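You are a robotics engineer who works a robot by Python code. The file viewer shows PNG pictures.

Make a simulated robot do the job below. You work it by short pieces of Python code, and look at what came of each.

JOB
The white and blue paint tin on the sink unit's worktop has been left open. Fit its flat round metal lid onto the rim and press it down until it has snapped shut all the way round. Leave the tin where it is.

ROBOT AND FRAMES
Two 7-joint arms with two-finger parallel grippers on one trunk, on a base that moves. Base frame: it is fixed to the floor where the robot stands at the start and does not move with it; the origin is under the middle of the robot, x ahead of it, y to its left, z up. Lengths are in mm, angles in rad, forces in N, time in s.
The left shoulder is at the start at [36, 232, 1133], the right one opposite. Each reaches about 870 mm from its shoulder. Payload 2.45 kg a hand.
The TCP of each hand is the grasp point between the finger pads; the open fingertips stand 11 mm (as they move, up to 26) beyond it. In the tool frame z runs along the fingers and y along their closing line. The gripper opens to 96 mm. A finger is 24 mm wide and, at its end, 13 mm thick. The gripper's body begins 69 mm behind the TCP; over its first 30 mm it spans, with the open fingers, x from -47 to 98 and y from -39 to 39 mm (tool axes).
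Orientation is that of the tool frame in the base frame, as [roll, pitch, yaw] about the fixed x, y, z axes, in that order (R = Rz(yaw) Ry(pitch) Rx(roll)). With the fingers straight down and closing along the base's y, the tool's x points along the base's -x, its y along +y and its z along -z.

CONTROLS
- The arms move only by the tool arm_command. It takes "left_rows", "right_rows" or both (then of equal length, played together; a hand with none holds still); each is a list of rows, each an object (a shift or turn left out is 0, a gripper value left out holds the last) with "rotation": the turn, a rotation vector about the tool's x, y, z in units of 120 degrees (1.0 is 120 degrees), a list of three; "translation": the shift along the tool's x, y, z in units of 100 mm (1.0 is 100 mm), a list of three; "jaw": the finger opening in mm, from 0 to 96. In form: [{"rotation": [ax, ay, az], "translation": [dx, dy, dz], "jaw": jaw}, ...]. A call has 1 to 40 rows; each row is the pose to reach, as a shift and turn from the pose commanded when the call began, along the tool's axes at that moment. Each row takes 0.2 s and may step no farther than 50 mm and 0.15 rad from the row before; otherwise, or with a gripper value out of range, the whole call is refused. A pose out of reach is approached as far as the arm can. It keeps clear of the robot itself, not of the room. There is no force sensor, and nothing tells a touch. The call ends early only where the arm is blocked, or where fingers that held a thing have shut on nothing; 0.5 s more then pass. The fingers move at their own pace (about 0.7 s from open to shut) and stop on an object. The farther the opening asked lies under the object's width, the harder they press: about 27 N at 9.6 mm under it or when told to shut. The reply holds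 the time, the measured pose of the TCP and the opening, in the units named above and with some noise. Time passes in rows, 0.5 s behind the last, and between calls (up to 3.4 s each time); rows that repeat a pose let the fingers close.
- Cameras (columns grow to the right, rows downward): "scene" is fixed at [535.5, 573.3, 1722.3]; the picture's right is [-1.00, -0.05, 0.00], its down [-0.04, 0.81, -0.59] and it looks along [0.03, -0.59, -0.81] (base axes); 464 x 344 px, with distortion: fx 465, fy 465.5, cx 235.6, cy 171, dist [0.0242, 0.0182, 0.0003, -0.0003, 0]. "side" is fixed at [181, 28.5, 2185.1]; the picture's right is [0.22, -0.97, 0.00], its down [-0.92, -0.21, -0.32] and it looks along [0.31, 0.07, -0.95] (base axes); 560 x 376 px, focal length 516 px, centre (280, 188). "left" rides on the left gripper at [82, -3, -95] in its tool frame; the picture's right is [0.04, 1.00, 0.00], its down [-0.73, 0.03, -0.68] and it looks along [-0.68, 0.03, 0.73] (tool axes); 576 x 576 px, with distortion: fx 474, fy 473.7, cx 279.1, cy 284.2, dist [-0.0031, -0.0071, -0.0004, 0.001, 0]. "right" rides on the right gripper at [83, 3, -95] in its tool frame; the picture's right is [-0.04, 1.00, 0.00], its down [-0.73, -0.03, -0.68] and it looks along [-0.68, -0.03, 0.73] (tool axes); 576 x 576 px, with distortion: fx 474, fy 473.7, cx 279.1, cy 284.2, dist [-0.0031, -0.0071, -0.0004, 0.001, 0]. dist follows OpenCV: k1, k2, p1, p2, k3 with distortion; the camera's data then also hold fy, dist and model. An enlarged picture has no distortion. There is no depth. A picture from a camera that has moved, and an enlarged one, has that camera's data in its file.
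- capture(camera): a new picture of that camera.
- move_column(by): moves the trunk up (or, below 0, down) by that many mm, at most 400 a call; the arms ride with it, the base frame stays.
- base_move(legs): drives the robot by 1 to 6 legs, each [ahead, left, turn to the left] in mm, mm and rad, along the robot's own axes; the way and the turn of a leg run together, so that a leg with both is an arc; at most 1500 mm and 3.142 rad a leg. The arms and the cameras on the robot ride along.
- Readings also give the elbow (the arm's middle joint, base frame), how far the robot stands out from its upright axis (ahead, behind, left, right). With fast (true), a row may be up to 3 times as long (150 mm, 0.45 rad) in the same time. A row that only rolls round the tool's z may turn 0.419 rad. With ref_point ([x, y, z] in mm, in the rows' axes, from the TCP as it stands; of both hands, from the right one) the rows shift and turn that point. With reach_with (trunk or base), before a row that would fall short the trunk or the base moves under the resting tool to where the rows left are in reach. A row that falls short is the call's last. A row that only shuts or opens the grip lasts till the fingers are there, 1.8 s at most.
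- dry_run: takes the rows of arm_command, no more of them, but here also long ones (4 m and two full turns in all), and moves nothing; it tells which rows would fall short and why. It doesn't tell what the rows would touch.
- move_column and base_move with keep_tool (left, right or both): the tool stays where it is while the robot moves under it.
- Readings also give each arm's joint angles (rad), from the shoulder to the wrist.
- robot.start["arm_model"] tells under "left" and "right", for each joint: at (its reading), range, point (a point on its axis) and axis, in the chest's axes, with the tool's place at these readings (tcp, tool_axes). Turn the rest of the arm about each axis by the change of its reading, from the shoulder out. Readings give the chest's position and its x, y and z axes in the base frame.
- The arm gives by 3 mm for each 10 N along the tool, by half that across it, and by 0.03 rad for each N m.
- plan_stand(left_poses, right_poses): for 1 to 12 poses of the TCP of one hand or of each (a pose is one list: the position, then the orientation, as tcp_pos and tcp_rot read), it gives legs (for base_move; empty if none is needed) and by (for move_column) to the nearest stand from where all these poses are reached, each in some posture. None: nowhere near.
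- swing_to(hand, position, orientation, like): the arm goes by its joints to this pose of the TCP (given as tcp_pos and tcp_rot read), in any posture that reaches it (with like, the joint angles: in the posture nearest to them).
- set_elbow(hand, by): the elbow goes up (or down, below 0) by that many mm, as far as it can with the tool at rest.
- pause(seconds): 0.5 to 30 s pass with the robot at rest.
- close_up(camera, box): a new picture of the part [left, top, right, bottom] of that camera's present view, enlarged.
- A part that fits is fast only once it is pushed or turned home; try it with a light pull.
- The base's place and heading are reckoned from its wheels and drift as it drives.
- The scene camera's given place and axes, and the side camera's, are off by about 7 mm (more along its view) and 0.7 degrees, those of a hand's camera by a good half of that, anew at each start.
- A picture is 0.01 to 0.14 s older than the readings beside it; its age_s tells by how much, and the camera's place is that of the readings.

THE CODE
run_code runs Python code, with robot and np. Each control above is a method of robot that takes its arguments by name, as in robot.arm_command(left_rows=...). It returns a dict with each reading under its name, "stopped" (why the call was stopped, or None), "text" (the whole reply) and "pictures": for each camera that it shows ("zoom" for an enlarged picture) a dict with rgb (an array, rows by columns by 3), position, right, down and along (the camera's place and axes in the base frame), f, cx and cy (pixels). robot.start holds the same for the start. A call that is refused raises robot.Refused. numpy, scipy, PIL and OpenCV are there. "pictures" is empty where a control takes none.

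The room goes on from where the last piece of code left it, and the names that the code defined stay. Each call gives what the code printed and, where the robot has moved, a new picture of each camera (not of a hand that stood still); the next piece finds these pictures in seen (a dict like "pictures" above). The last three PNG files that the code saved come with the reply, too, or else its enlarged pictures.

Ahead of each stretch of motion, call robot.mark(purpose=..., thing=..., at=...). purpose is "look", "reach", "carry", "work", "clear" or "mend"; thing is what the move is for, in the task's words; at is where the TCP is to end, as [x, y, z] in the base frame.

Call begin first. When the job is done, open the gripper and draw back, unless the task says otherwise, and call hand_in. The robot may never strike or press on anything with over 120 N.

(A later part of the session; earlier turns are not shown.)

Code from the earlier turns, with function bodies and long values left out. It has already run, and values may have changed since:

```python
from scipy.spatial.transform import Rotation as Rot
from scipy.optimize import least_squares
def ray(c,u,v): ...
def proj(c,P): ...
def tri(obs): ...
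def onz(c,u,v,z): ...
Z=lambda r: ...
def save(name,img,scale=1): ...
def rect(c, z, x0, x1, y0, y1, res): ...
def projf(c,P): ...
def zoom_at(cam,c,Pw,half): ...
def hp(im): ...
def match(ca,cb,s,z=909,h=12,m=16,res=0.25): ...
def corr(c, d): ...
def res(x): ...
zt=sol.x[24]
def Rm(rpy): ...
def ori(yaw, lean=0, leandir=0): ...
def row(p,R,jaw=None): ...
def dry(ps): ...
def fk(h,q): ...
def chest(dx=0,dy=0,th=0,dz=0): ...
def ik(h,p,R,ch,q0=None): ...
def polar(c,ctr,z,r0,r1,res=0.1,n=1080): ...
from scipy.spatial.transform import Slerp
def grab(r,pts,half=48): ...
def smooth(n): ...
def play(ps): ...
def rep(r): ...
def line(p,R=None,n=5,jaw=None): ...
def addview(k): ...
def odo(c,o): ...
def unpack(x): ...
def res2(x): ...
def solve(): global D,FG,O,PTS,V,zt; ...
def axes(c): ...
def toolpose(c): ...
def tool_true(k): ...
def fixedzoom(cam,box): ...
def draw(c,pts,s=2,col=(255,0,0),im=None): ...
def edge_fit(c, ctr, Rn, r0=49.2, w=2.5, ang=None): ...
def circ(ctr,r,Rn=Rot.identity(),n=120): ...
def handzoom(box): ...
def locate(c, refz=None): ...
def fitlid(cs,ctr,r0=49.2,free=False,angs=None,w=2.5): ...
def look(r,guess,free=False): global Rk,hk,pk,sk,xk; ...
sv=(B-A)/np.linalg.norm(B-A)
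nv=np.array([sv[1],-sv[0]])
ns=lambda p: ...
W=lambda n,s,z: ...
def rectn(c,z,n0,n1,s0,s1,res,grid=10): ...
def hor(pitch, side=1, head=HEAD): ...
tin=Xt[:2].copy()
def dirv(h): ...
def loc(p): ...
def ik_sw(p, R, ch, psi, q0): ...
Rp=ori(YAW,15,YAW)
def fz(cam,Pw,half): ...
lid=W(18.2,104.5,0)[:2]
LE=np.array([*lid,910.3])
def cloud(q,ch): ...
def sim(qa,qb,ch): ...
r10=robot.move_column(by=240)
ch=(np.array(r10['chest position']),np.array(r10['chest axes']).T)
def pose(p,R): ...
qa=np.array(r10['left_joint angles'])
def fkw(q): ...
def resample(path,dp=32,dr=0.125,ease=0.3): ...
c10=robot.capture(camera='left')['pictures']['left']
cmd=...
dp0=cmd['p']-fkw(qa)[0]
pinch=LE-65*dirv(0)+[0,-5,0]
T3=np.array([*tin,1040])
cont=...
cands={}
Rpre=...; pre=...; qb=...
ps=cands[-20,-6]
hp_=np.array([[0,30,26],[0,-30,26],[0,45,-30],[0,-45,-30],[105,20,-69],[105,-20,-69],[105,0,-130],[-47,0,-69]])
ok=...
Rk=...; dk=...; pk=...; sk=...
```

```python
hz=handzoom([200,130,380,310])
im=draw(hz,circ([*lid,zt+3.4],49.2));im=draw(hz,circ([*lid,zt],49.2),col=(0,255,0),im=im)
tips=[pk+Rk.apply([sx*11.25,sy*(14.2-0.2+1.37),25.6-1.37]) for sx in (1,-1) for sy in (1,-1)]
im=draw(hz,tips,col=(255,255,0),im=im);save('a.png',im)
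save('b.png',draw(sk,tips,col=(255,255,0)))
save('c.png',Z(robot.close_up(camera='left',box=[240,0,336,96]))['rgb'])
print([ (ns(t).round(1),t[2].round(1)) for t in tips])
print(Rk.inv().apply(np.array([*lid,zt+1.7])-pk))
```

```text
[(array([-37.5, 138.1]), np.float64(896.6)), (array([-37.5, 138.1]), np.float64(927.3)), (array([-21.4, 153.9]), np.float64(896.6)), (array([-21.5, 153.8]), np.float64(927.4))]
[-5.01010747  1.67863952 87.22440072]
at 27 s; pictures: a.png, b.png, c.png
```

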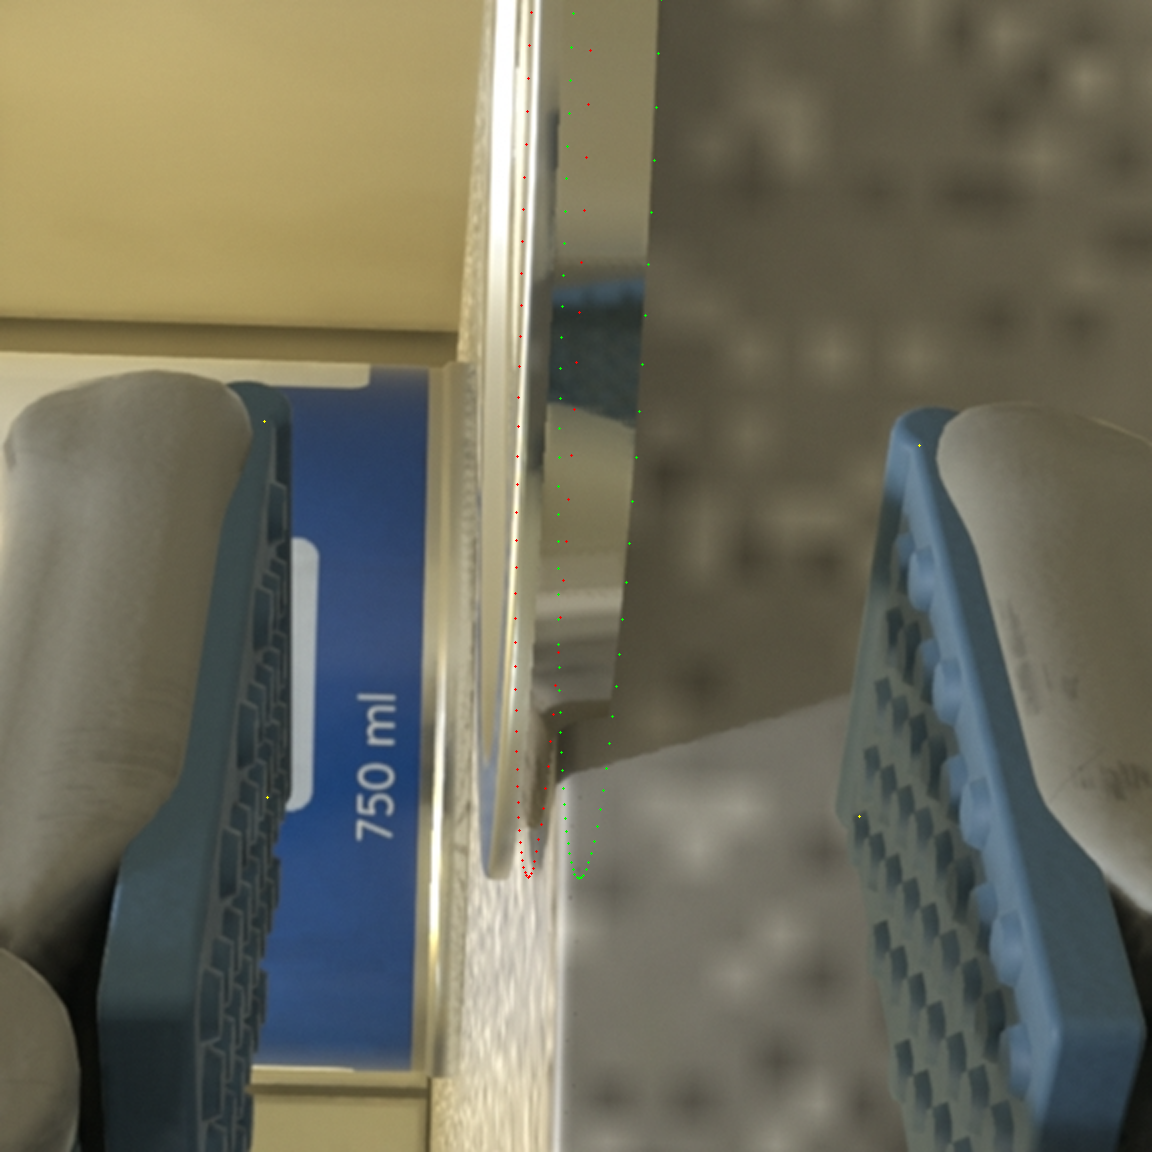

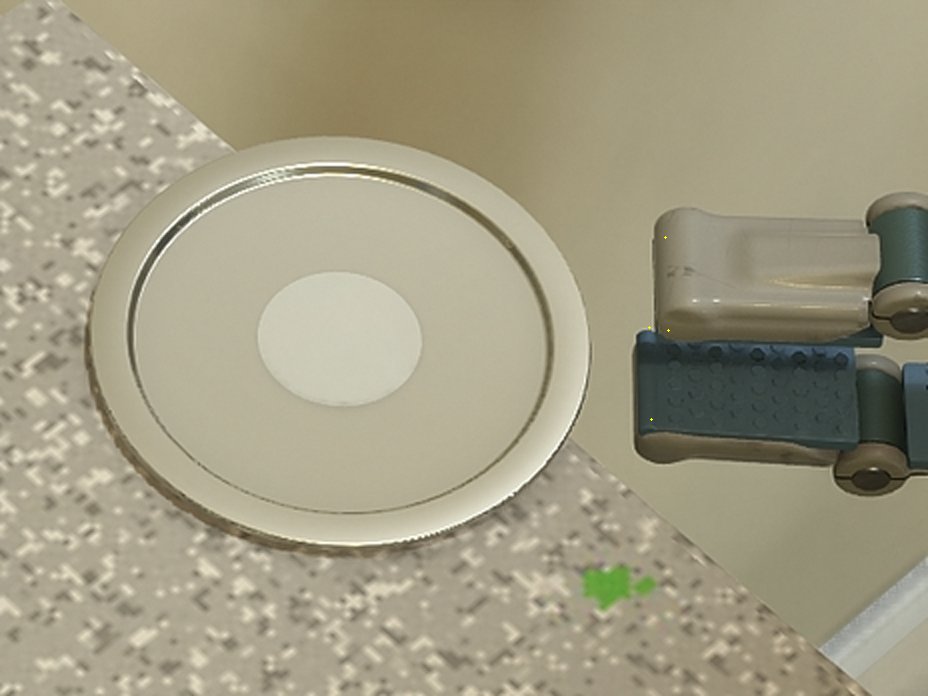

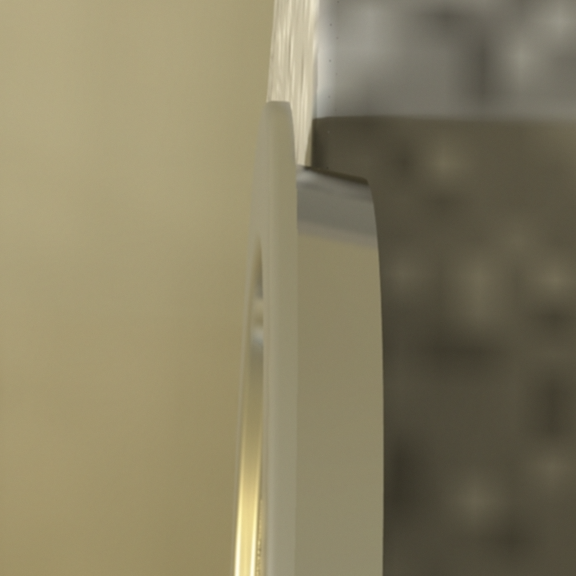

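```python
cor=onz(sk,644/2,421/2,zt+0.9-15.4);print(cor,ns(cor),cor-tips[2])
fw=dirv(0);n_now=ns(cor)[0]+1.37
dy=-1.5;adv=(-4.0-n_now-dy*nv[1])/nv[0]-0.4;print(adv,'tip to centre',lid[0]-(cor[0]+1.8+adv),'lateral',lid[1]-(cor[1]+dy-11.25))
assert 17<adv<27
p0=cmd['p'].copy();tgt=p0+[adv,dy,1.5];R=hor(0,-1,0)
robot.mark(purpose='reach',thing='flat round metal lid',at=tgt.round(1).tolist())
ps=line(tgt,R,4);ps=[(p,R_,j) for (p,R_,_),j in zip(ps,(28,24,20,20))]+[(tgt,R,0)]
r12=play(ps)
def shots(ctr,box=[200,110,380,290]):
    global pk,Rk,sk,dk,hz,ck
    ck=robot.capture(camera='left')['pictures']['left'];pk,Rk=toolpose(ck);print('cam tcp',pk.round(1),(pk-cmd['p']).round(1),(cmd['R'].inv()*Rk).as_rotvec().round(4))
    sk=fz('scene',ctr,34);dk=fz('side',ctr,32);hz=handzoom(box)
    save('a.png',sk['rgb'],2);save('b.png',dk['rgb'],2);save('c.png',hz['rgb'],2)
shots([*(lid-[15,0]),zt])
```

```text
[428.98922767  15.09893882 894.15749511] [-21.41167485 152.47847008] [ 0.97392374 -1.02092764 -2.48595323]
23.591266348568222 tip to centre 36.49706147315209 lateral 6.358344913842387
t 28.5 cmd [428.5   2.7 911.8] meas [427.4, 4.0, 912.5] diff [-1.1  1.3  0.7] rot err(tool) [-0.0012  0.0022 -0.001 ] gap 3.7 q [-0.365, 0.084, -0.426, 1.613, 1.288, 1.031, 0.382]
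cam tcp [426.9   4.2 912.6] [-1.5  1.5  0.8] [-0.0015  0.0029 -0.0043]
at 29 s; pictures: scene, left, side, a.png, b.png, c.png
```

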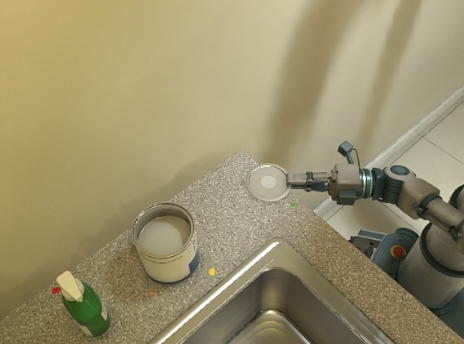

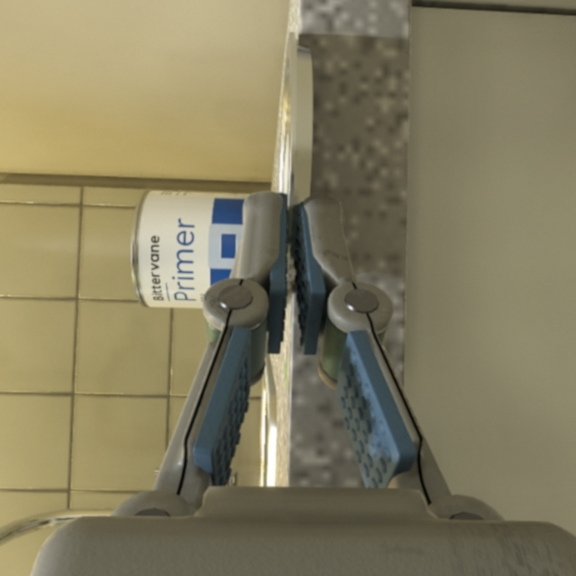

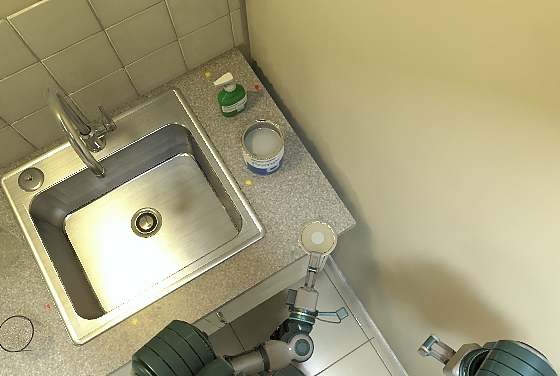

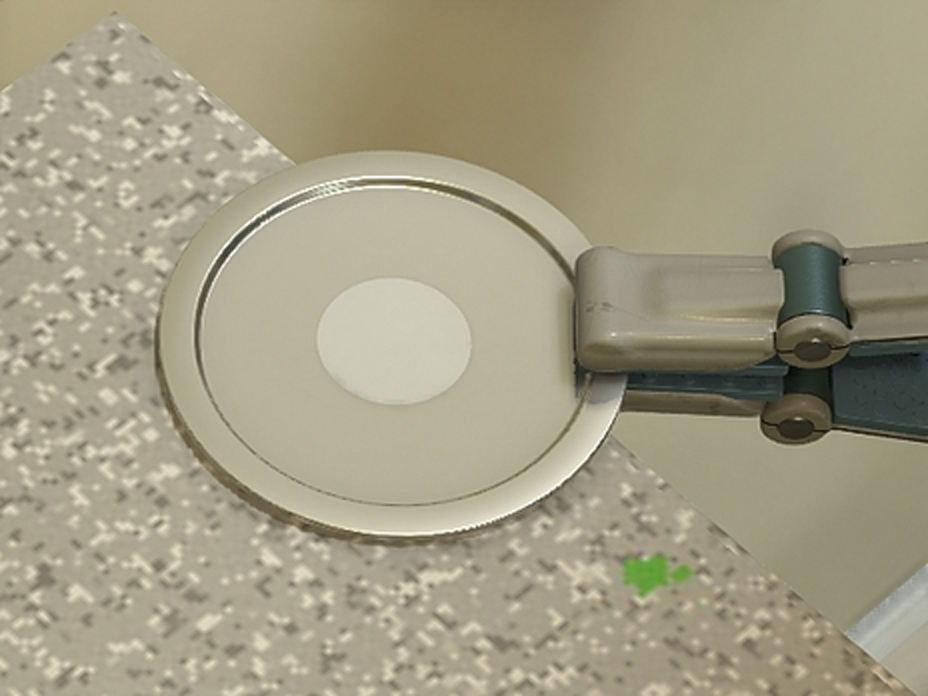

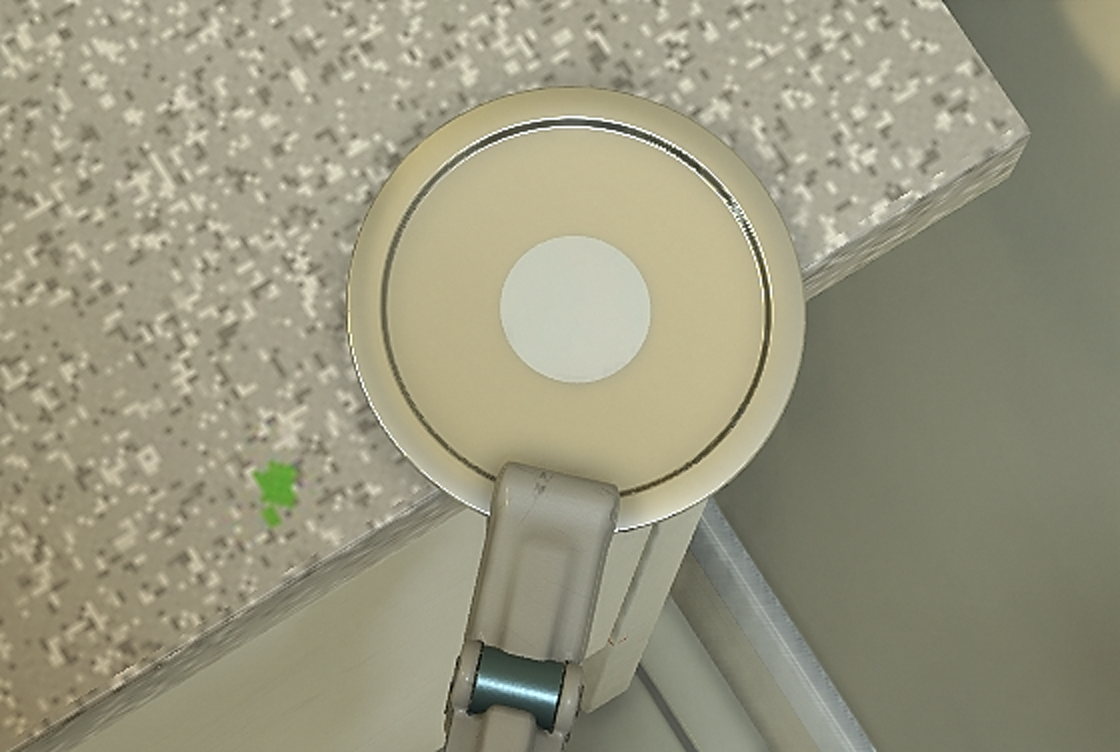

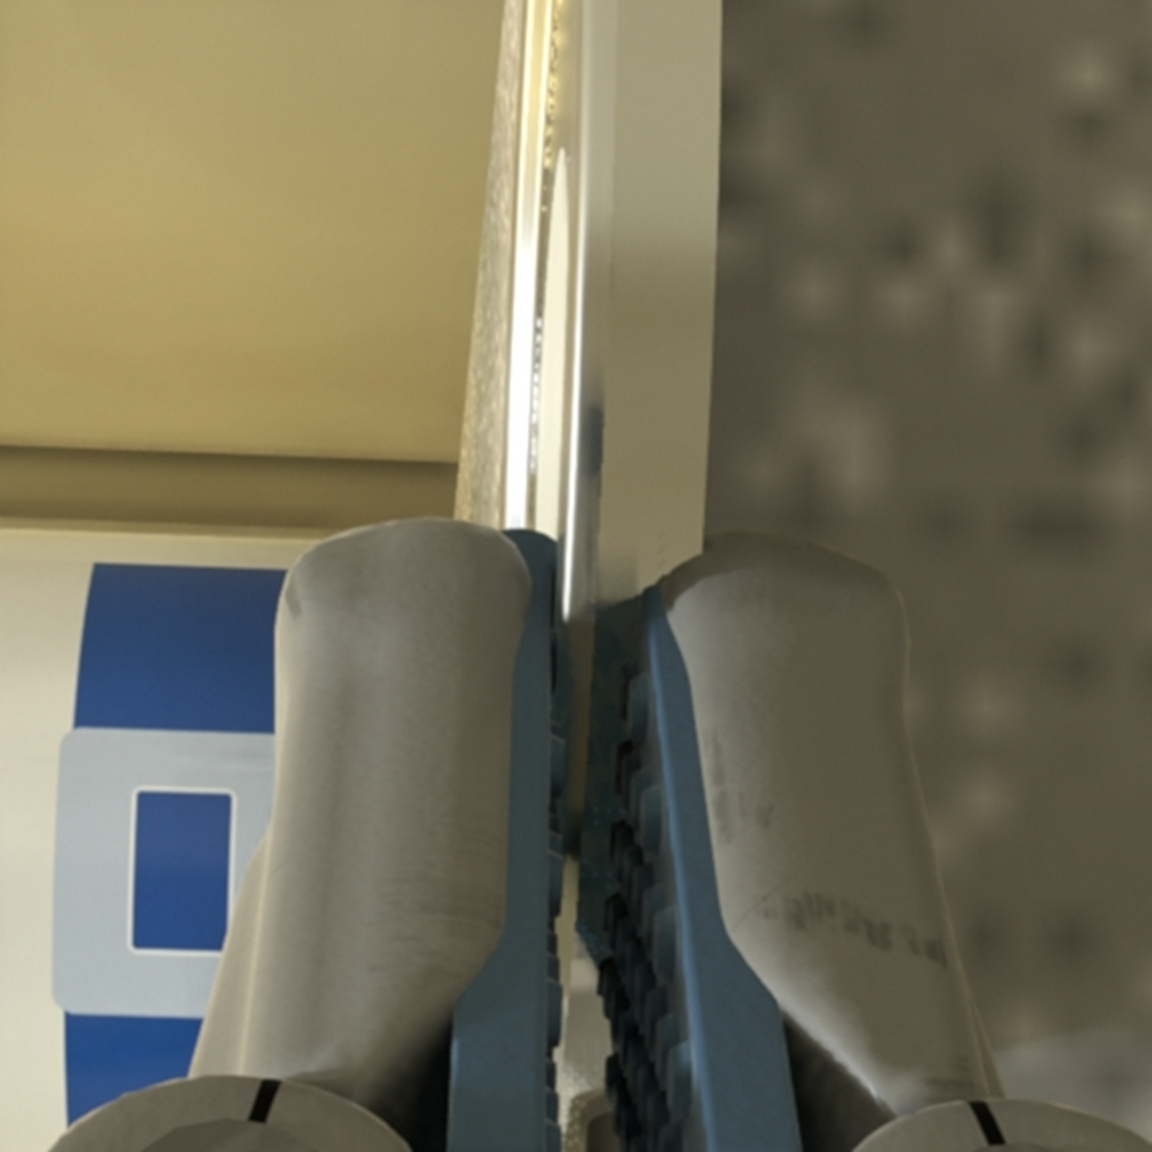

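```python
stin0=fz('scene',[*tin,1022],34);dtin0=fz('side',[*tin,1022],32)
xi,e=fitlid([stin0,dtin0],[*tin,1021],r0=46.4,w=1.5);print('ledge inner',xi.round(2),e)
save('a.png',np.vstack([polar(c,xi[:2],xi[2],40,60) for c in (stin0,dtin0)]+[polar(c,xi[:2],xi[2]+4,40,60) for c in (stin0,dtin0)]))
xl,e=fitlid([sk,dk],[*lid,zt+3.8]);lt=Rk.inv().apply(xl[:3]-pk);print(xl.round(2),lt)
lt=cmd['R'].inv().apply(xl[:3]-[0,0,1.9]-cmd['p']);print('lid centre in commanded frame',lt)
tin=xi[:2].copy();zl=xi[2]
def tcp_for(ctr,R): return np.array(ctr)-R.apply(lt)
def carry(h):
    p0=cmd['p'];Rh=hor(11,-1,h);ph=tcp_for([*tin,zl+4+8+2+51.8*np.sin(np.radians(11))],Rh)
    d=ph-p0;out=[]
    for f,z,fr in [(0.0,14,0),(0.04,55,0.08),(0.17,105,0.28),(0.38,142,0.52),(0.62,156,0.78),(0.85,155,0.96)]:
        out.append((p0+[*(f*d[:2]),z],hor(11*max(0,(fr-0.2)/0.8),-1,h*fr)))
    return resample(out+[(ph,Rh)],dp=34,dr=0.12,ease=0.6)
for h in (25,35,44):
    ps=carry(h);pe=ps[-1][0]
    for yaw in (h+90,h+45,h):
        ext=[(pe+[0,0,-3],hor(27,-1,h)),(pe-25*dirv(h)+[0,0,12],hor(27,-1,h)),([*tin,1075],ori(yaw)),([*tin,1040],ori(yaw)),([*(tin+45*nv),1040],ori(yaw)),([*(tin-45*sv),1040],ori(yaw)),([*(tin-45*nv),1040],ori(yaw)),([*(tin+45*sv),1040],ori(yaw))]
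        print(h,yaw,len(ps),dry(ps+ext))
save('b.png',Z(robot.close_up(camera='left',box=[110,185,240,315]))['rgb'])
```

```text
ledge inner [ 676.03  194.   1022.32   -0.     -0.01] 0.09941232792433752
[490.79   8.63 911.82  -0.01  -0.  ] [-4.61509249  0.67562724 63.84345693]
lid centre in commanded frame [-5.92482203  1.88398765 62.30975144]
25 115 13 every row is in reach
25 70 13 every row is in reach
25 25 13 left hand would fall short: row 16, 20, 21 (row 16: joint 6, 7 at its end (1 is at the shoulder); short by 6.0 mm and 0.14 rad; another posture of the arm reaches the last pose; with reach_with the robot looks for a place from which the rows are in reach)
35 125 13 every row is in reach
35 80 13 every row is in reach
35 35 13 every row is in reach
44 134 14 every row is in reach
44 89 14 every row is in reach
44 44 14 every row is in reach
at 29 s; pictures: scene, side, a.png, b.png
```

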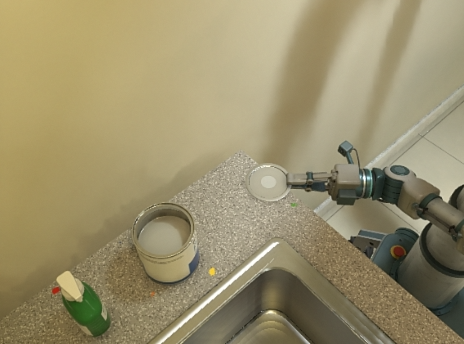

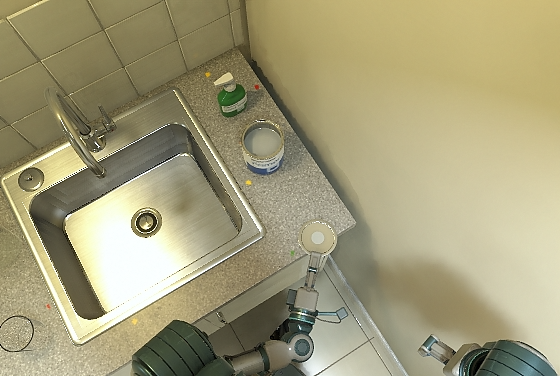

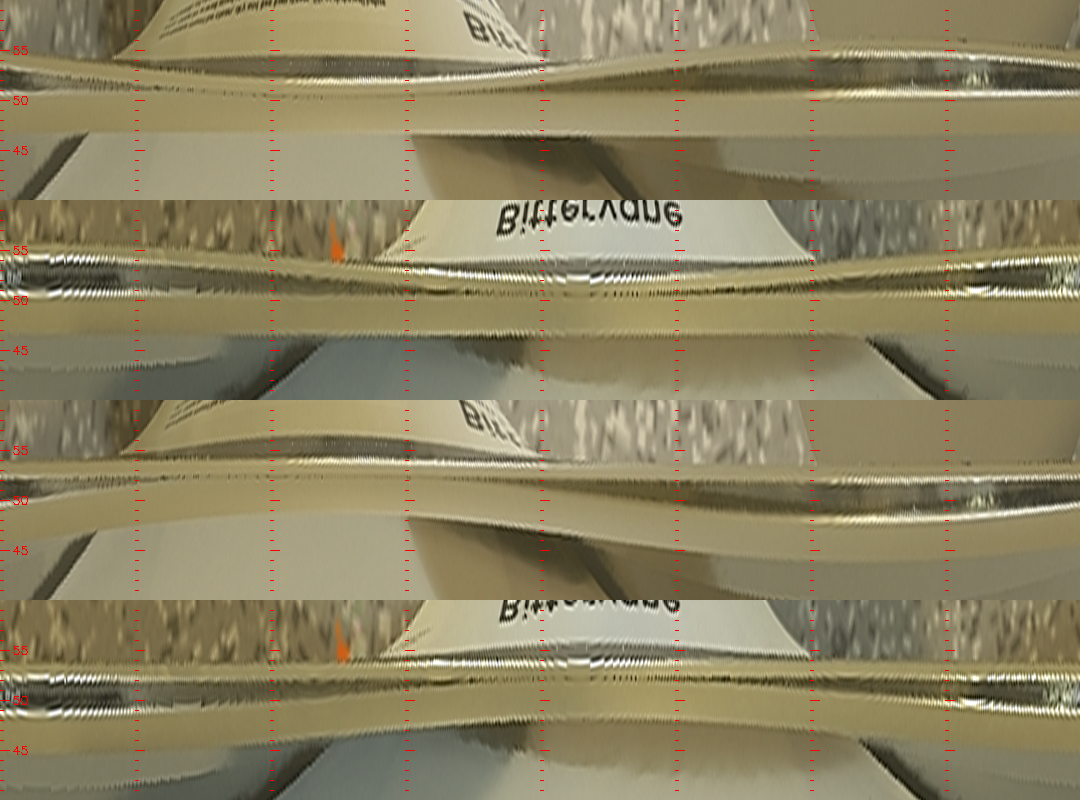

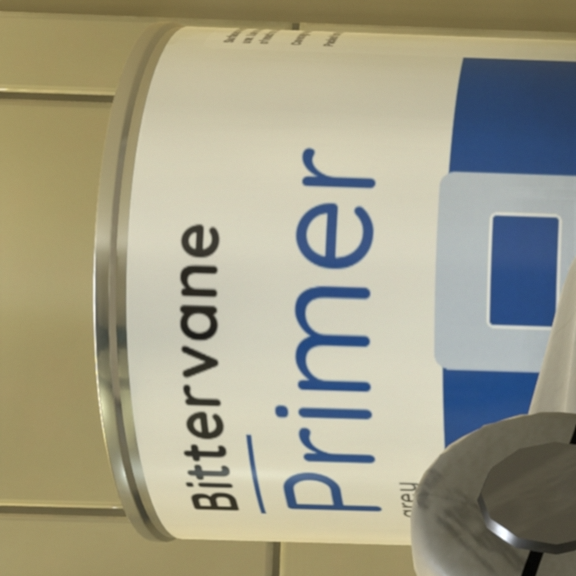

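```python
H=35
ps=carry(H)
for p,R in ps:
    c=p+R.apply(lt);d=np.linalg.norm(c[:2]-tin);print(round(d),round(c[2]),end=' | ')
    assert d>125 or c[2]>1044
robot.mark(purpose='carry',thing='flat round metal lid',at=(ps[-1][0]-[0,0,10]).round(1).tolist())
r13=play(ps);print(r13['left_elbow'])
shots([*(tin-10*dirv(H)[:2]),1032],box=[200,10,490,300])
def fitlid2(cs,ctr,Rn0,r0=49.2,angs=None,w=2.5):
    x=np.array([*ctr,*Rn0],float)
    for it in range(4):
        Rn=Rot.from_rotvec([x[3],x[4],0])
        E=[edge_fit(c,x[:3],Rn,r0,w if it==0 else 1.0,None if angs is None else angs[i]) for i,c in enumerate(cs)]
        RY=[[ray(c,*uv) for uv in e] for c,e in zip(cs,E)]
        Pp=np.array([p for r in RY for p,d in r]);Dd=np.array([d for r in RY for p,d in r])
        def f(y):
            n=Rot.from_rotvec([y[3],y[4],0]).apply([0,0,1])
            Q=Pp+Dd*(((y[:3]-Pp)@n)/(Dd@n))[:,None]
            return np.linalg.norm(Q-y[:3],axis=1)-r0
        s=least_squares(f,x,loss='cauchy',f_scale=0.15,x_scale=[1,1,1,.02,.02]);x=s.x
    return x,np.median(np.abs(s.fun)),np.median(s.fun)
g=cmd['p']+cmd['R'].apply(lt);tl=np.radians(11)*dirv(H+90)[:2]
xs,e,m=fitlid2([sk,dk],g,tl,r0=16.15,w=6);print('sticker',xs.round(3),e,m,'guess',g.round(1))
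xf,e,m=fitlid2([sk,dk],xs[:3]+Rot.from_rotvec([*tl,0]).apply([0,0,1.6]),tl,w=1.2);print('flange',xf.round(3),e,m,tl)
```

```text
262 924 | 258 944 | 249 967 | 233 992 | 211 1016 | 183 1036 | 152 1049 | 119 1056 | 87 1057 | 58 1055 | 33 1053 | 14 1050 | 0 1046 | t 32.1 cmd [ 629.6  154.3 1059.9] meas [627.2, 154.7, 1058.1] diff [-2.4  0.4 -1.8] rot err(tool) [ 0.0028  0.003  -0.0045] gap 3.7 q [0.035, -0.037, 0.148, 1.85, 1.92, 1.101, -0.454]
[169.5, 158.9, 1033.2]
cam tcp [ 626.9  155.2 1058.6] [-2.7  1.  -1.4] [ 0.0024  0.0032 -0.0048]
sticker [ 676.478  194.661 1045.67    -0.112    0.142] 0.04947745400363068 0.04153258378316771 guess [ 676.   194.  1046.2]
flange [ 676.491  195.015 1046.94    -0.114    0.144] 0.19845134578924473 0.06162880034193563 [-0.11011877  0.1572659 ]
at 32 s; pictures: scene, left, side, a.png, b.png, c.png
```

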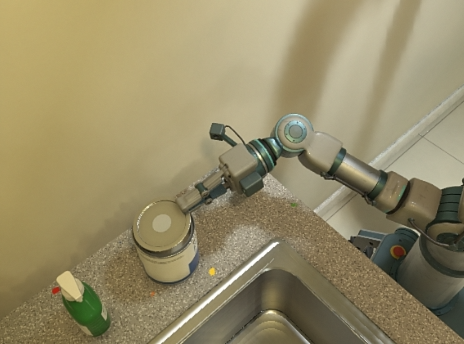

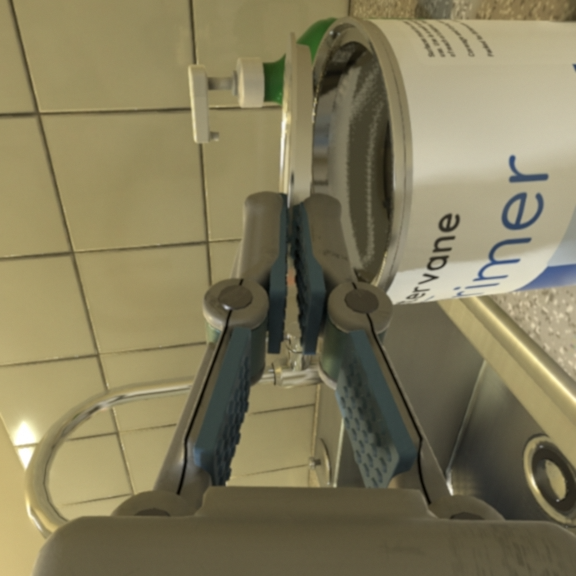

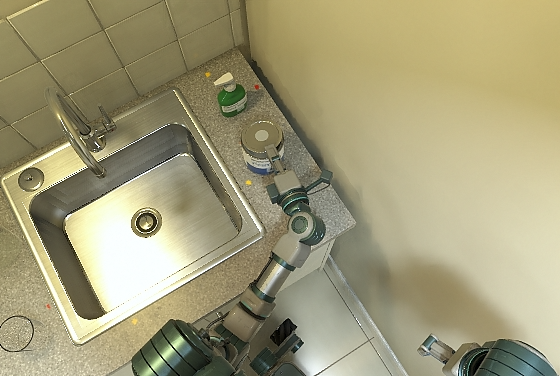

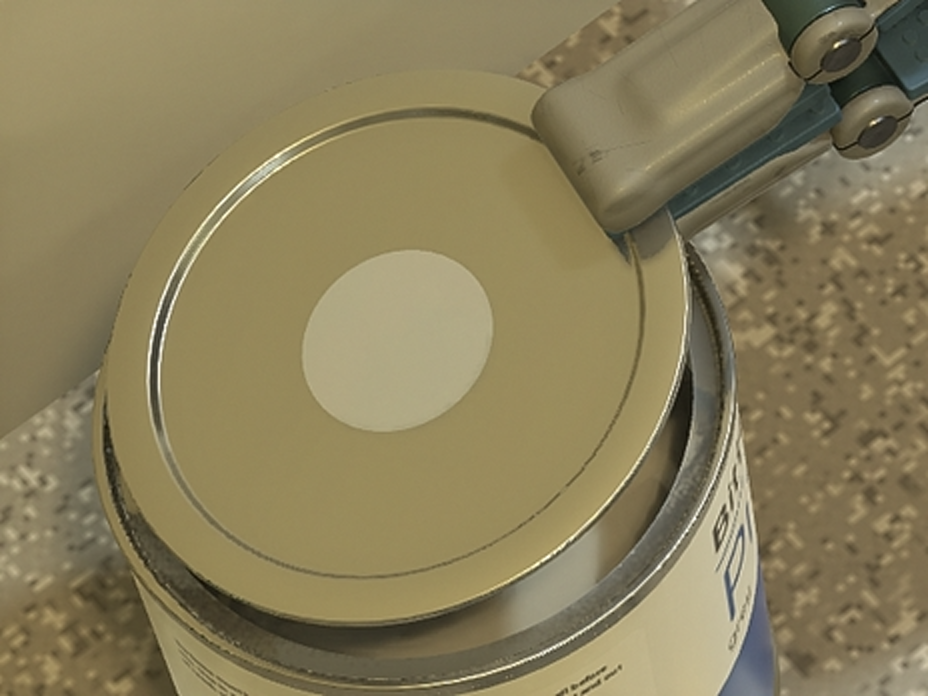

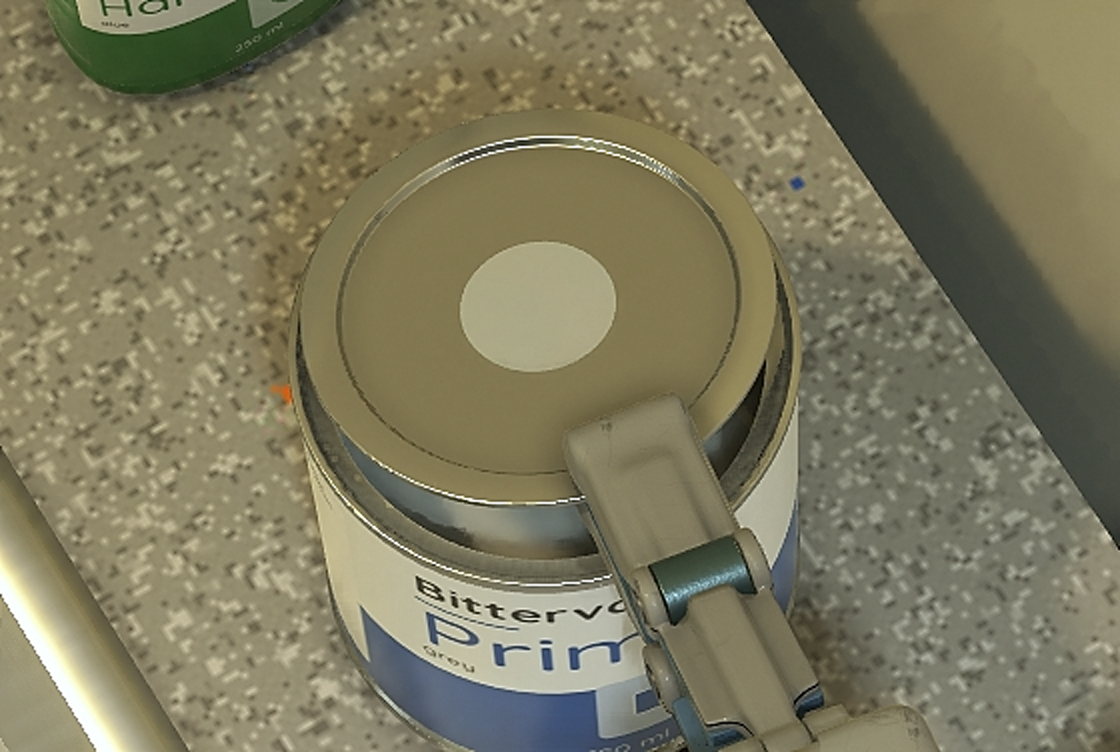

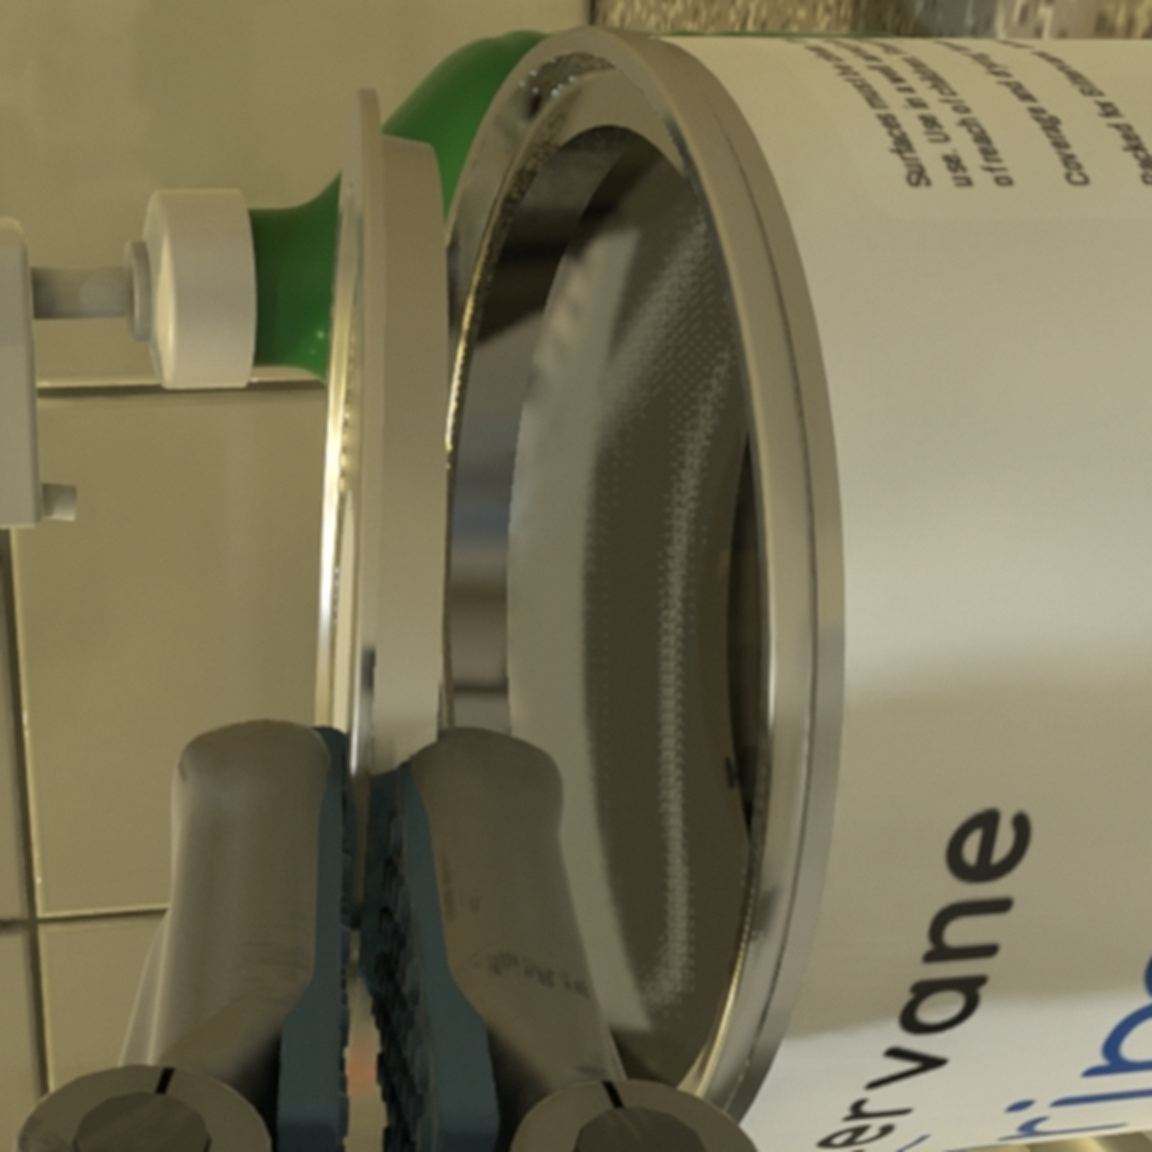

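```python
ltc=cmd['R'].inv().apply(xs[:3]-[0,0,0.15]-cmd['p']);print(ltc)
Ec=ltc+[0,2.5,-51.8];Eo=Ec+[0,4.6,0];fw=dirv(H)
def atE(r,z,pitch,E,jaw,back=0):
    R=hor(pitch,-1,H);return (np.array([*tin,z])-r*fw-R.apply(E+np.array([0,0,back])),R,jaw)
print('E now',(cmd['p']+cmd['R'].apply(Ec)-[*tin,0])@fw,(cmd['p']+cmd['R'].apply(Ec))[2])
down=[atE(49.6,1049.5,12,Ec,0),atE(48.9,1047.2,13,Ec,0),atE(48.9,1047.2,13,Ec,13)]
out=[atE(48.9,1042.8,17,Eo,13),atE(48.9,1043.2,22,Eo,13),atE(48.9,1043.6,26.5,Eo,13,0.5)]+[atE(48.9,1043.8,28,Eo,13,b) for b in (4,9,15,23,32)]
print(dry(down+out))
robot.mark(purpose='carry',thing='flat round metal lid',at=down[-1][0].round(1).tolist())
r14=play(down)
shots([*(tin-10*dirv(H)[:2]),1030],box=[200,10,490,300])
xs,e,m=fitlid2([sk,dk],[*tin,1035],tl,r0=16.15,w=6);print('sticker',xs.round(3),e,m,'off',(xs[:2]-tin)@fw[:2],(xs[:2]-tin)@dirv(H+90)[:2])
```

```text
[-6.20937283  2.41159229 63.17292081]
E now -50.5786717845143 1052.9503144056468
every row is in reach
t 33.0 cmd [ 631.4  155.1 1054.5] meas [629.1, 156.6, 1053.7] diff [-2.3  1.5 -0.8] rot err(tool) [-0.0013  0.0003 -0.001 ] gap 12.5 q [0.045, -0.038, 0.162, 1.848, 1.962, 1.108, -0.485]
cam tcp [ 629.5  158.1 1054.6] [-1.8  3.   0.1] [ 0.0011  0.0029 -0.0004]
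sticker [ 678.685  195.844 1036.572   -0.103    0.126] 0.050991883697186324 0.0446995840408011 off 3.2329893212238185 -0.011697114900911397
at 33 s; pictures: scene, left, side, a.png, b.png, c.png
```

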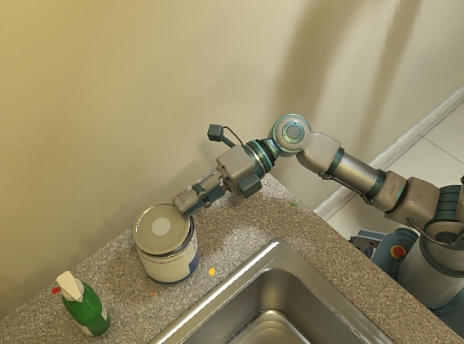

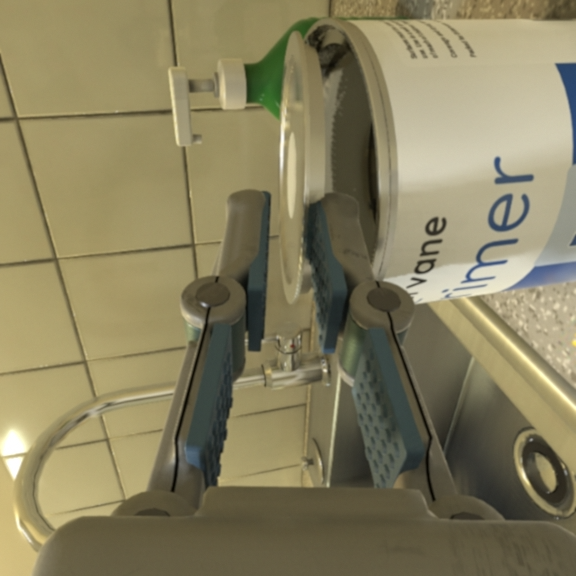

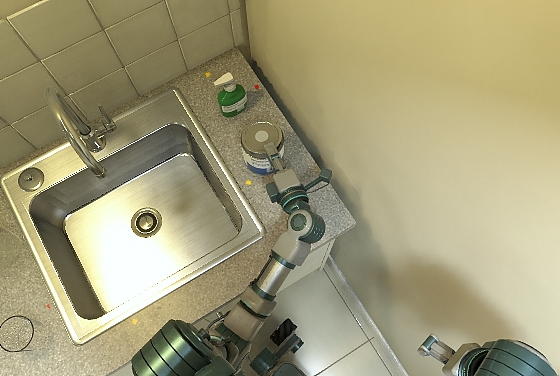

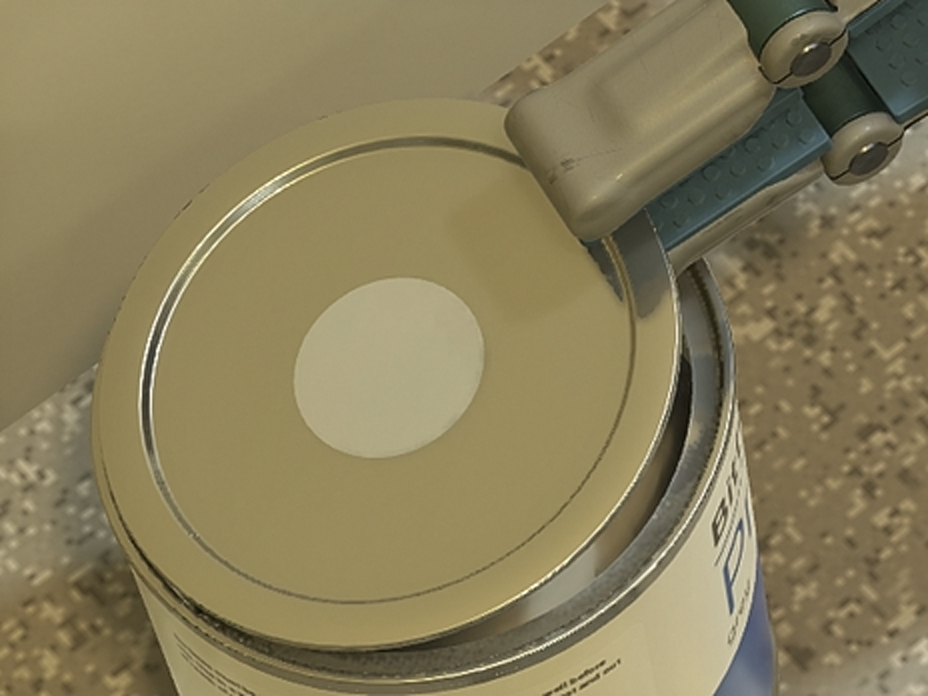

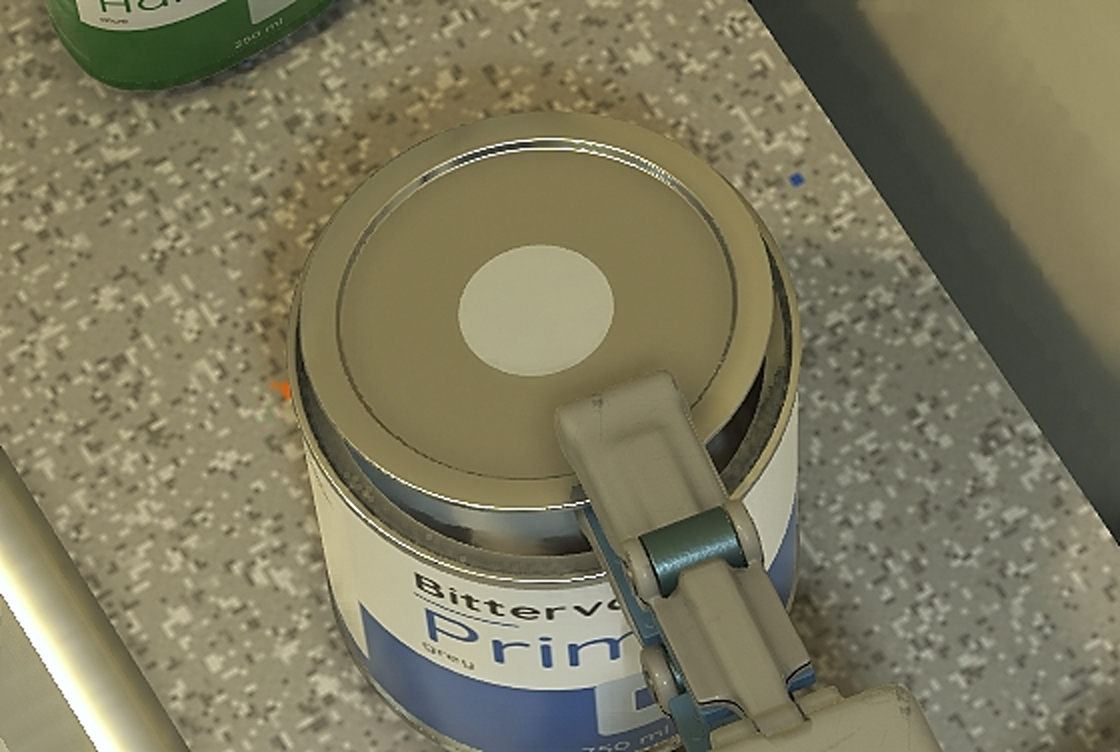

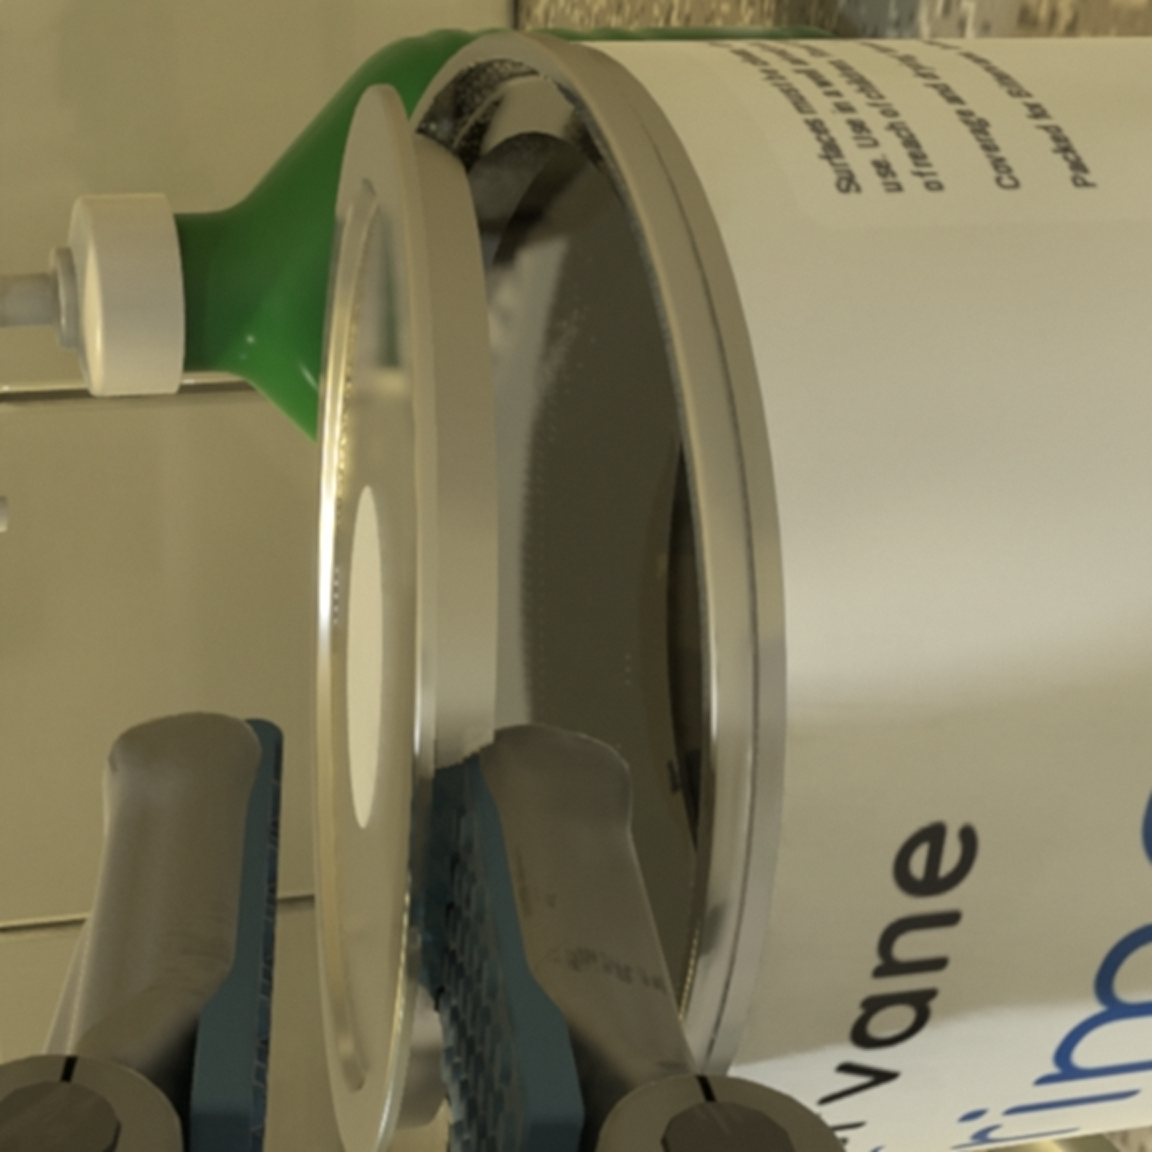

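```python
out=[atE(50.6,1043.0,16,Eo,13),atE(50.7,1043.8,21,Eo,13),atE(50.7,1044.4,26,Eo,13,0.3)]+[atE(50.7,1044.5,28,Eo,13,b) for b in (3,7,12,18,26,34)]
robot.mark(purpose='clear',thing='flat round metal lid',at=out[-1][0].round(1).tolist())
r15=play(out);print(r15['left_elbow'])
shots([*tin,1026],box=[200,40,490,330])
xs,e,m=fitlid2([sk,dk],[*tin,1028],[0,0],r0=16.15,w=7);print('sticker',xs.round(3),e,m,'off',(xs[:2]-tin)@fw[:2],(xs[:2]-tin)@dirv(H+90)[:2])
```

```text
t 35.9 cmd [ 608.9  139.4 1074.2] meas [608.5, 139.2, 1075.2] diff [-0.4 -0.2  1. ] rot err(tool) [0.0055 0.0041 0.001 ] gap 12.5 q [0.119, -0.122, 0.201, 2.014, 2.19, 1.316, -0.808]
[177.7, 122.8, 1039.3]
cam tcp [ 608.9  139.9 1075.2] [0.  0.4 1. ] [ 0.0075  0.0035 -0.0009]
sticker [ 679.328  195.543 1028.099   -0.004   -0.008] 0.04934482582205213 0.04338754594257921 off 3.586262162695828 -0.6274370577388935
at 36 s; pictures: scene, left, side, a.png, b.png, c.png
```

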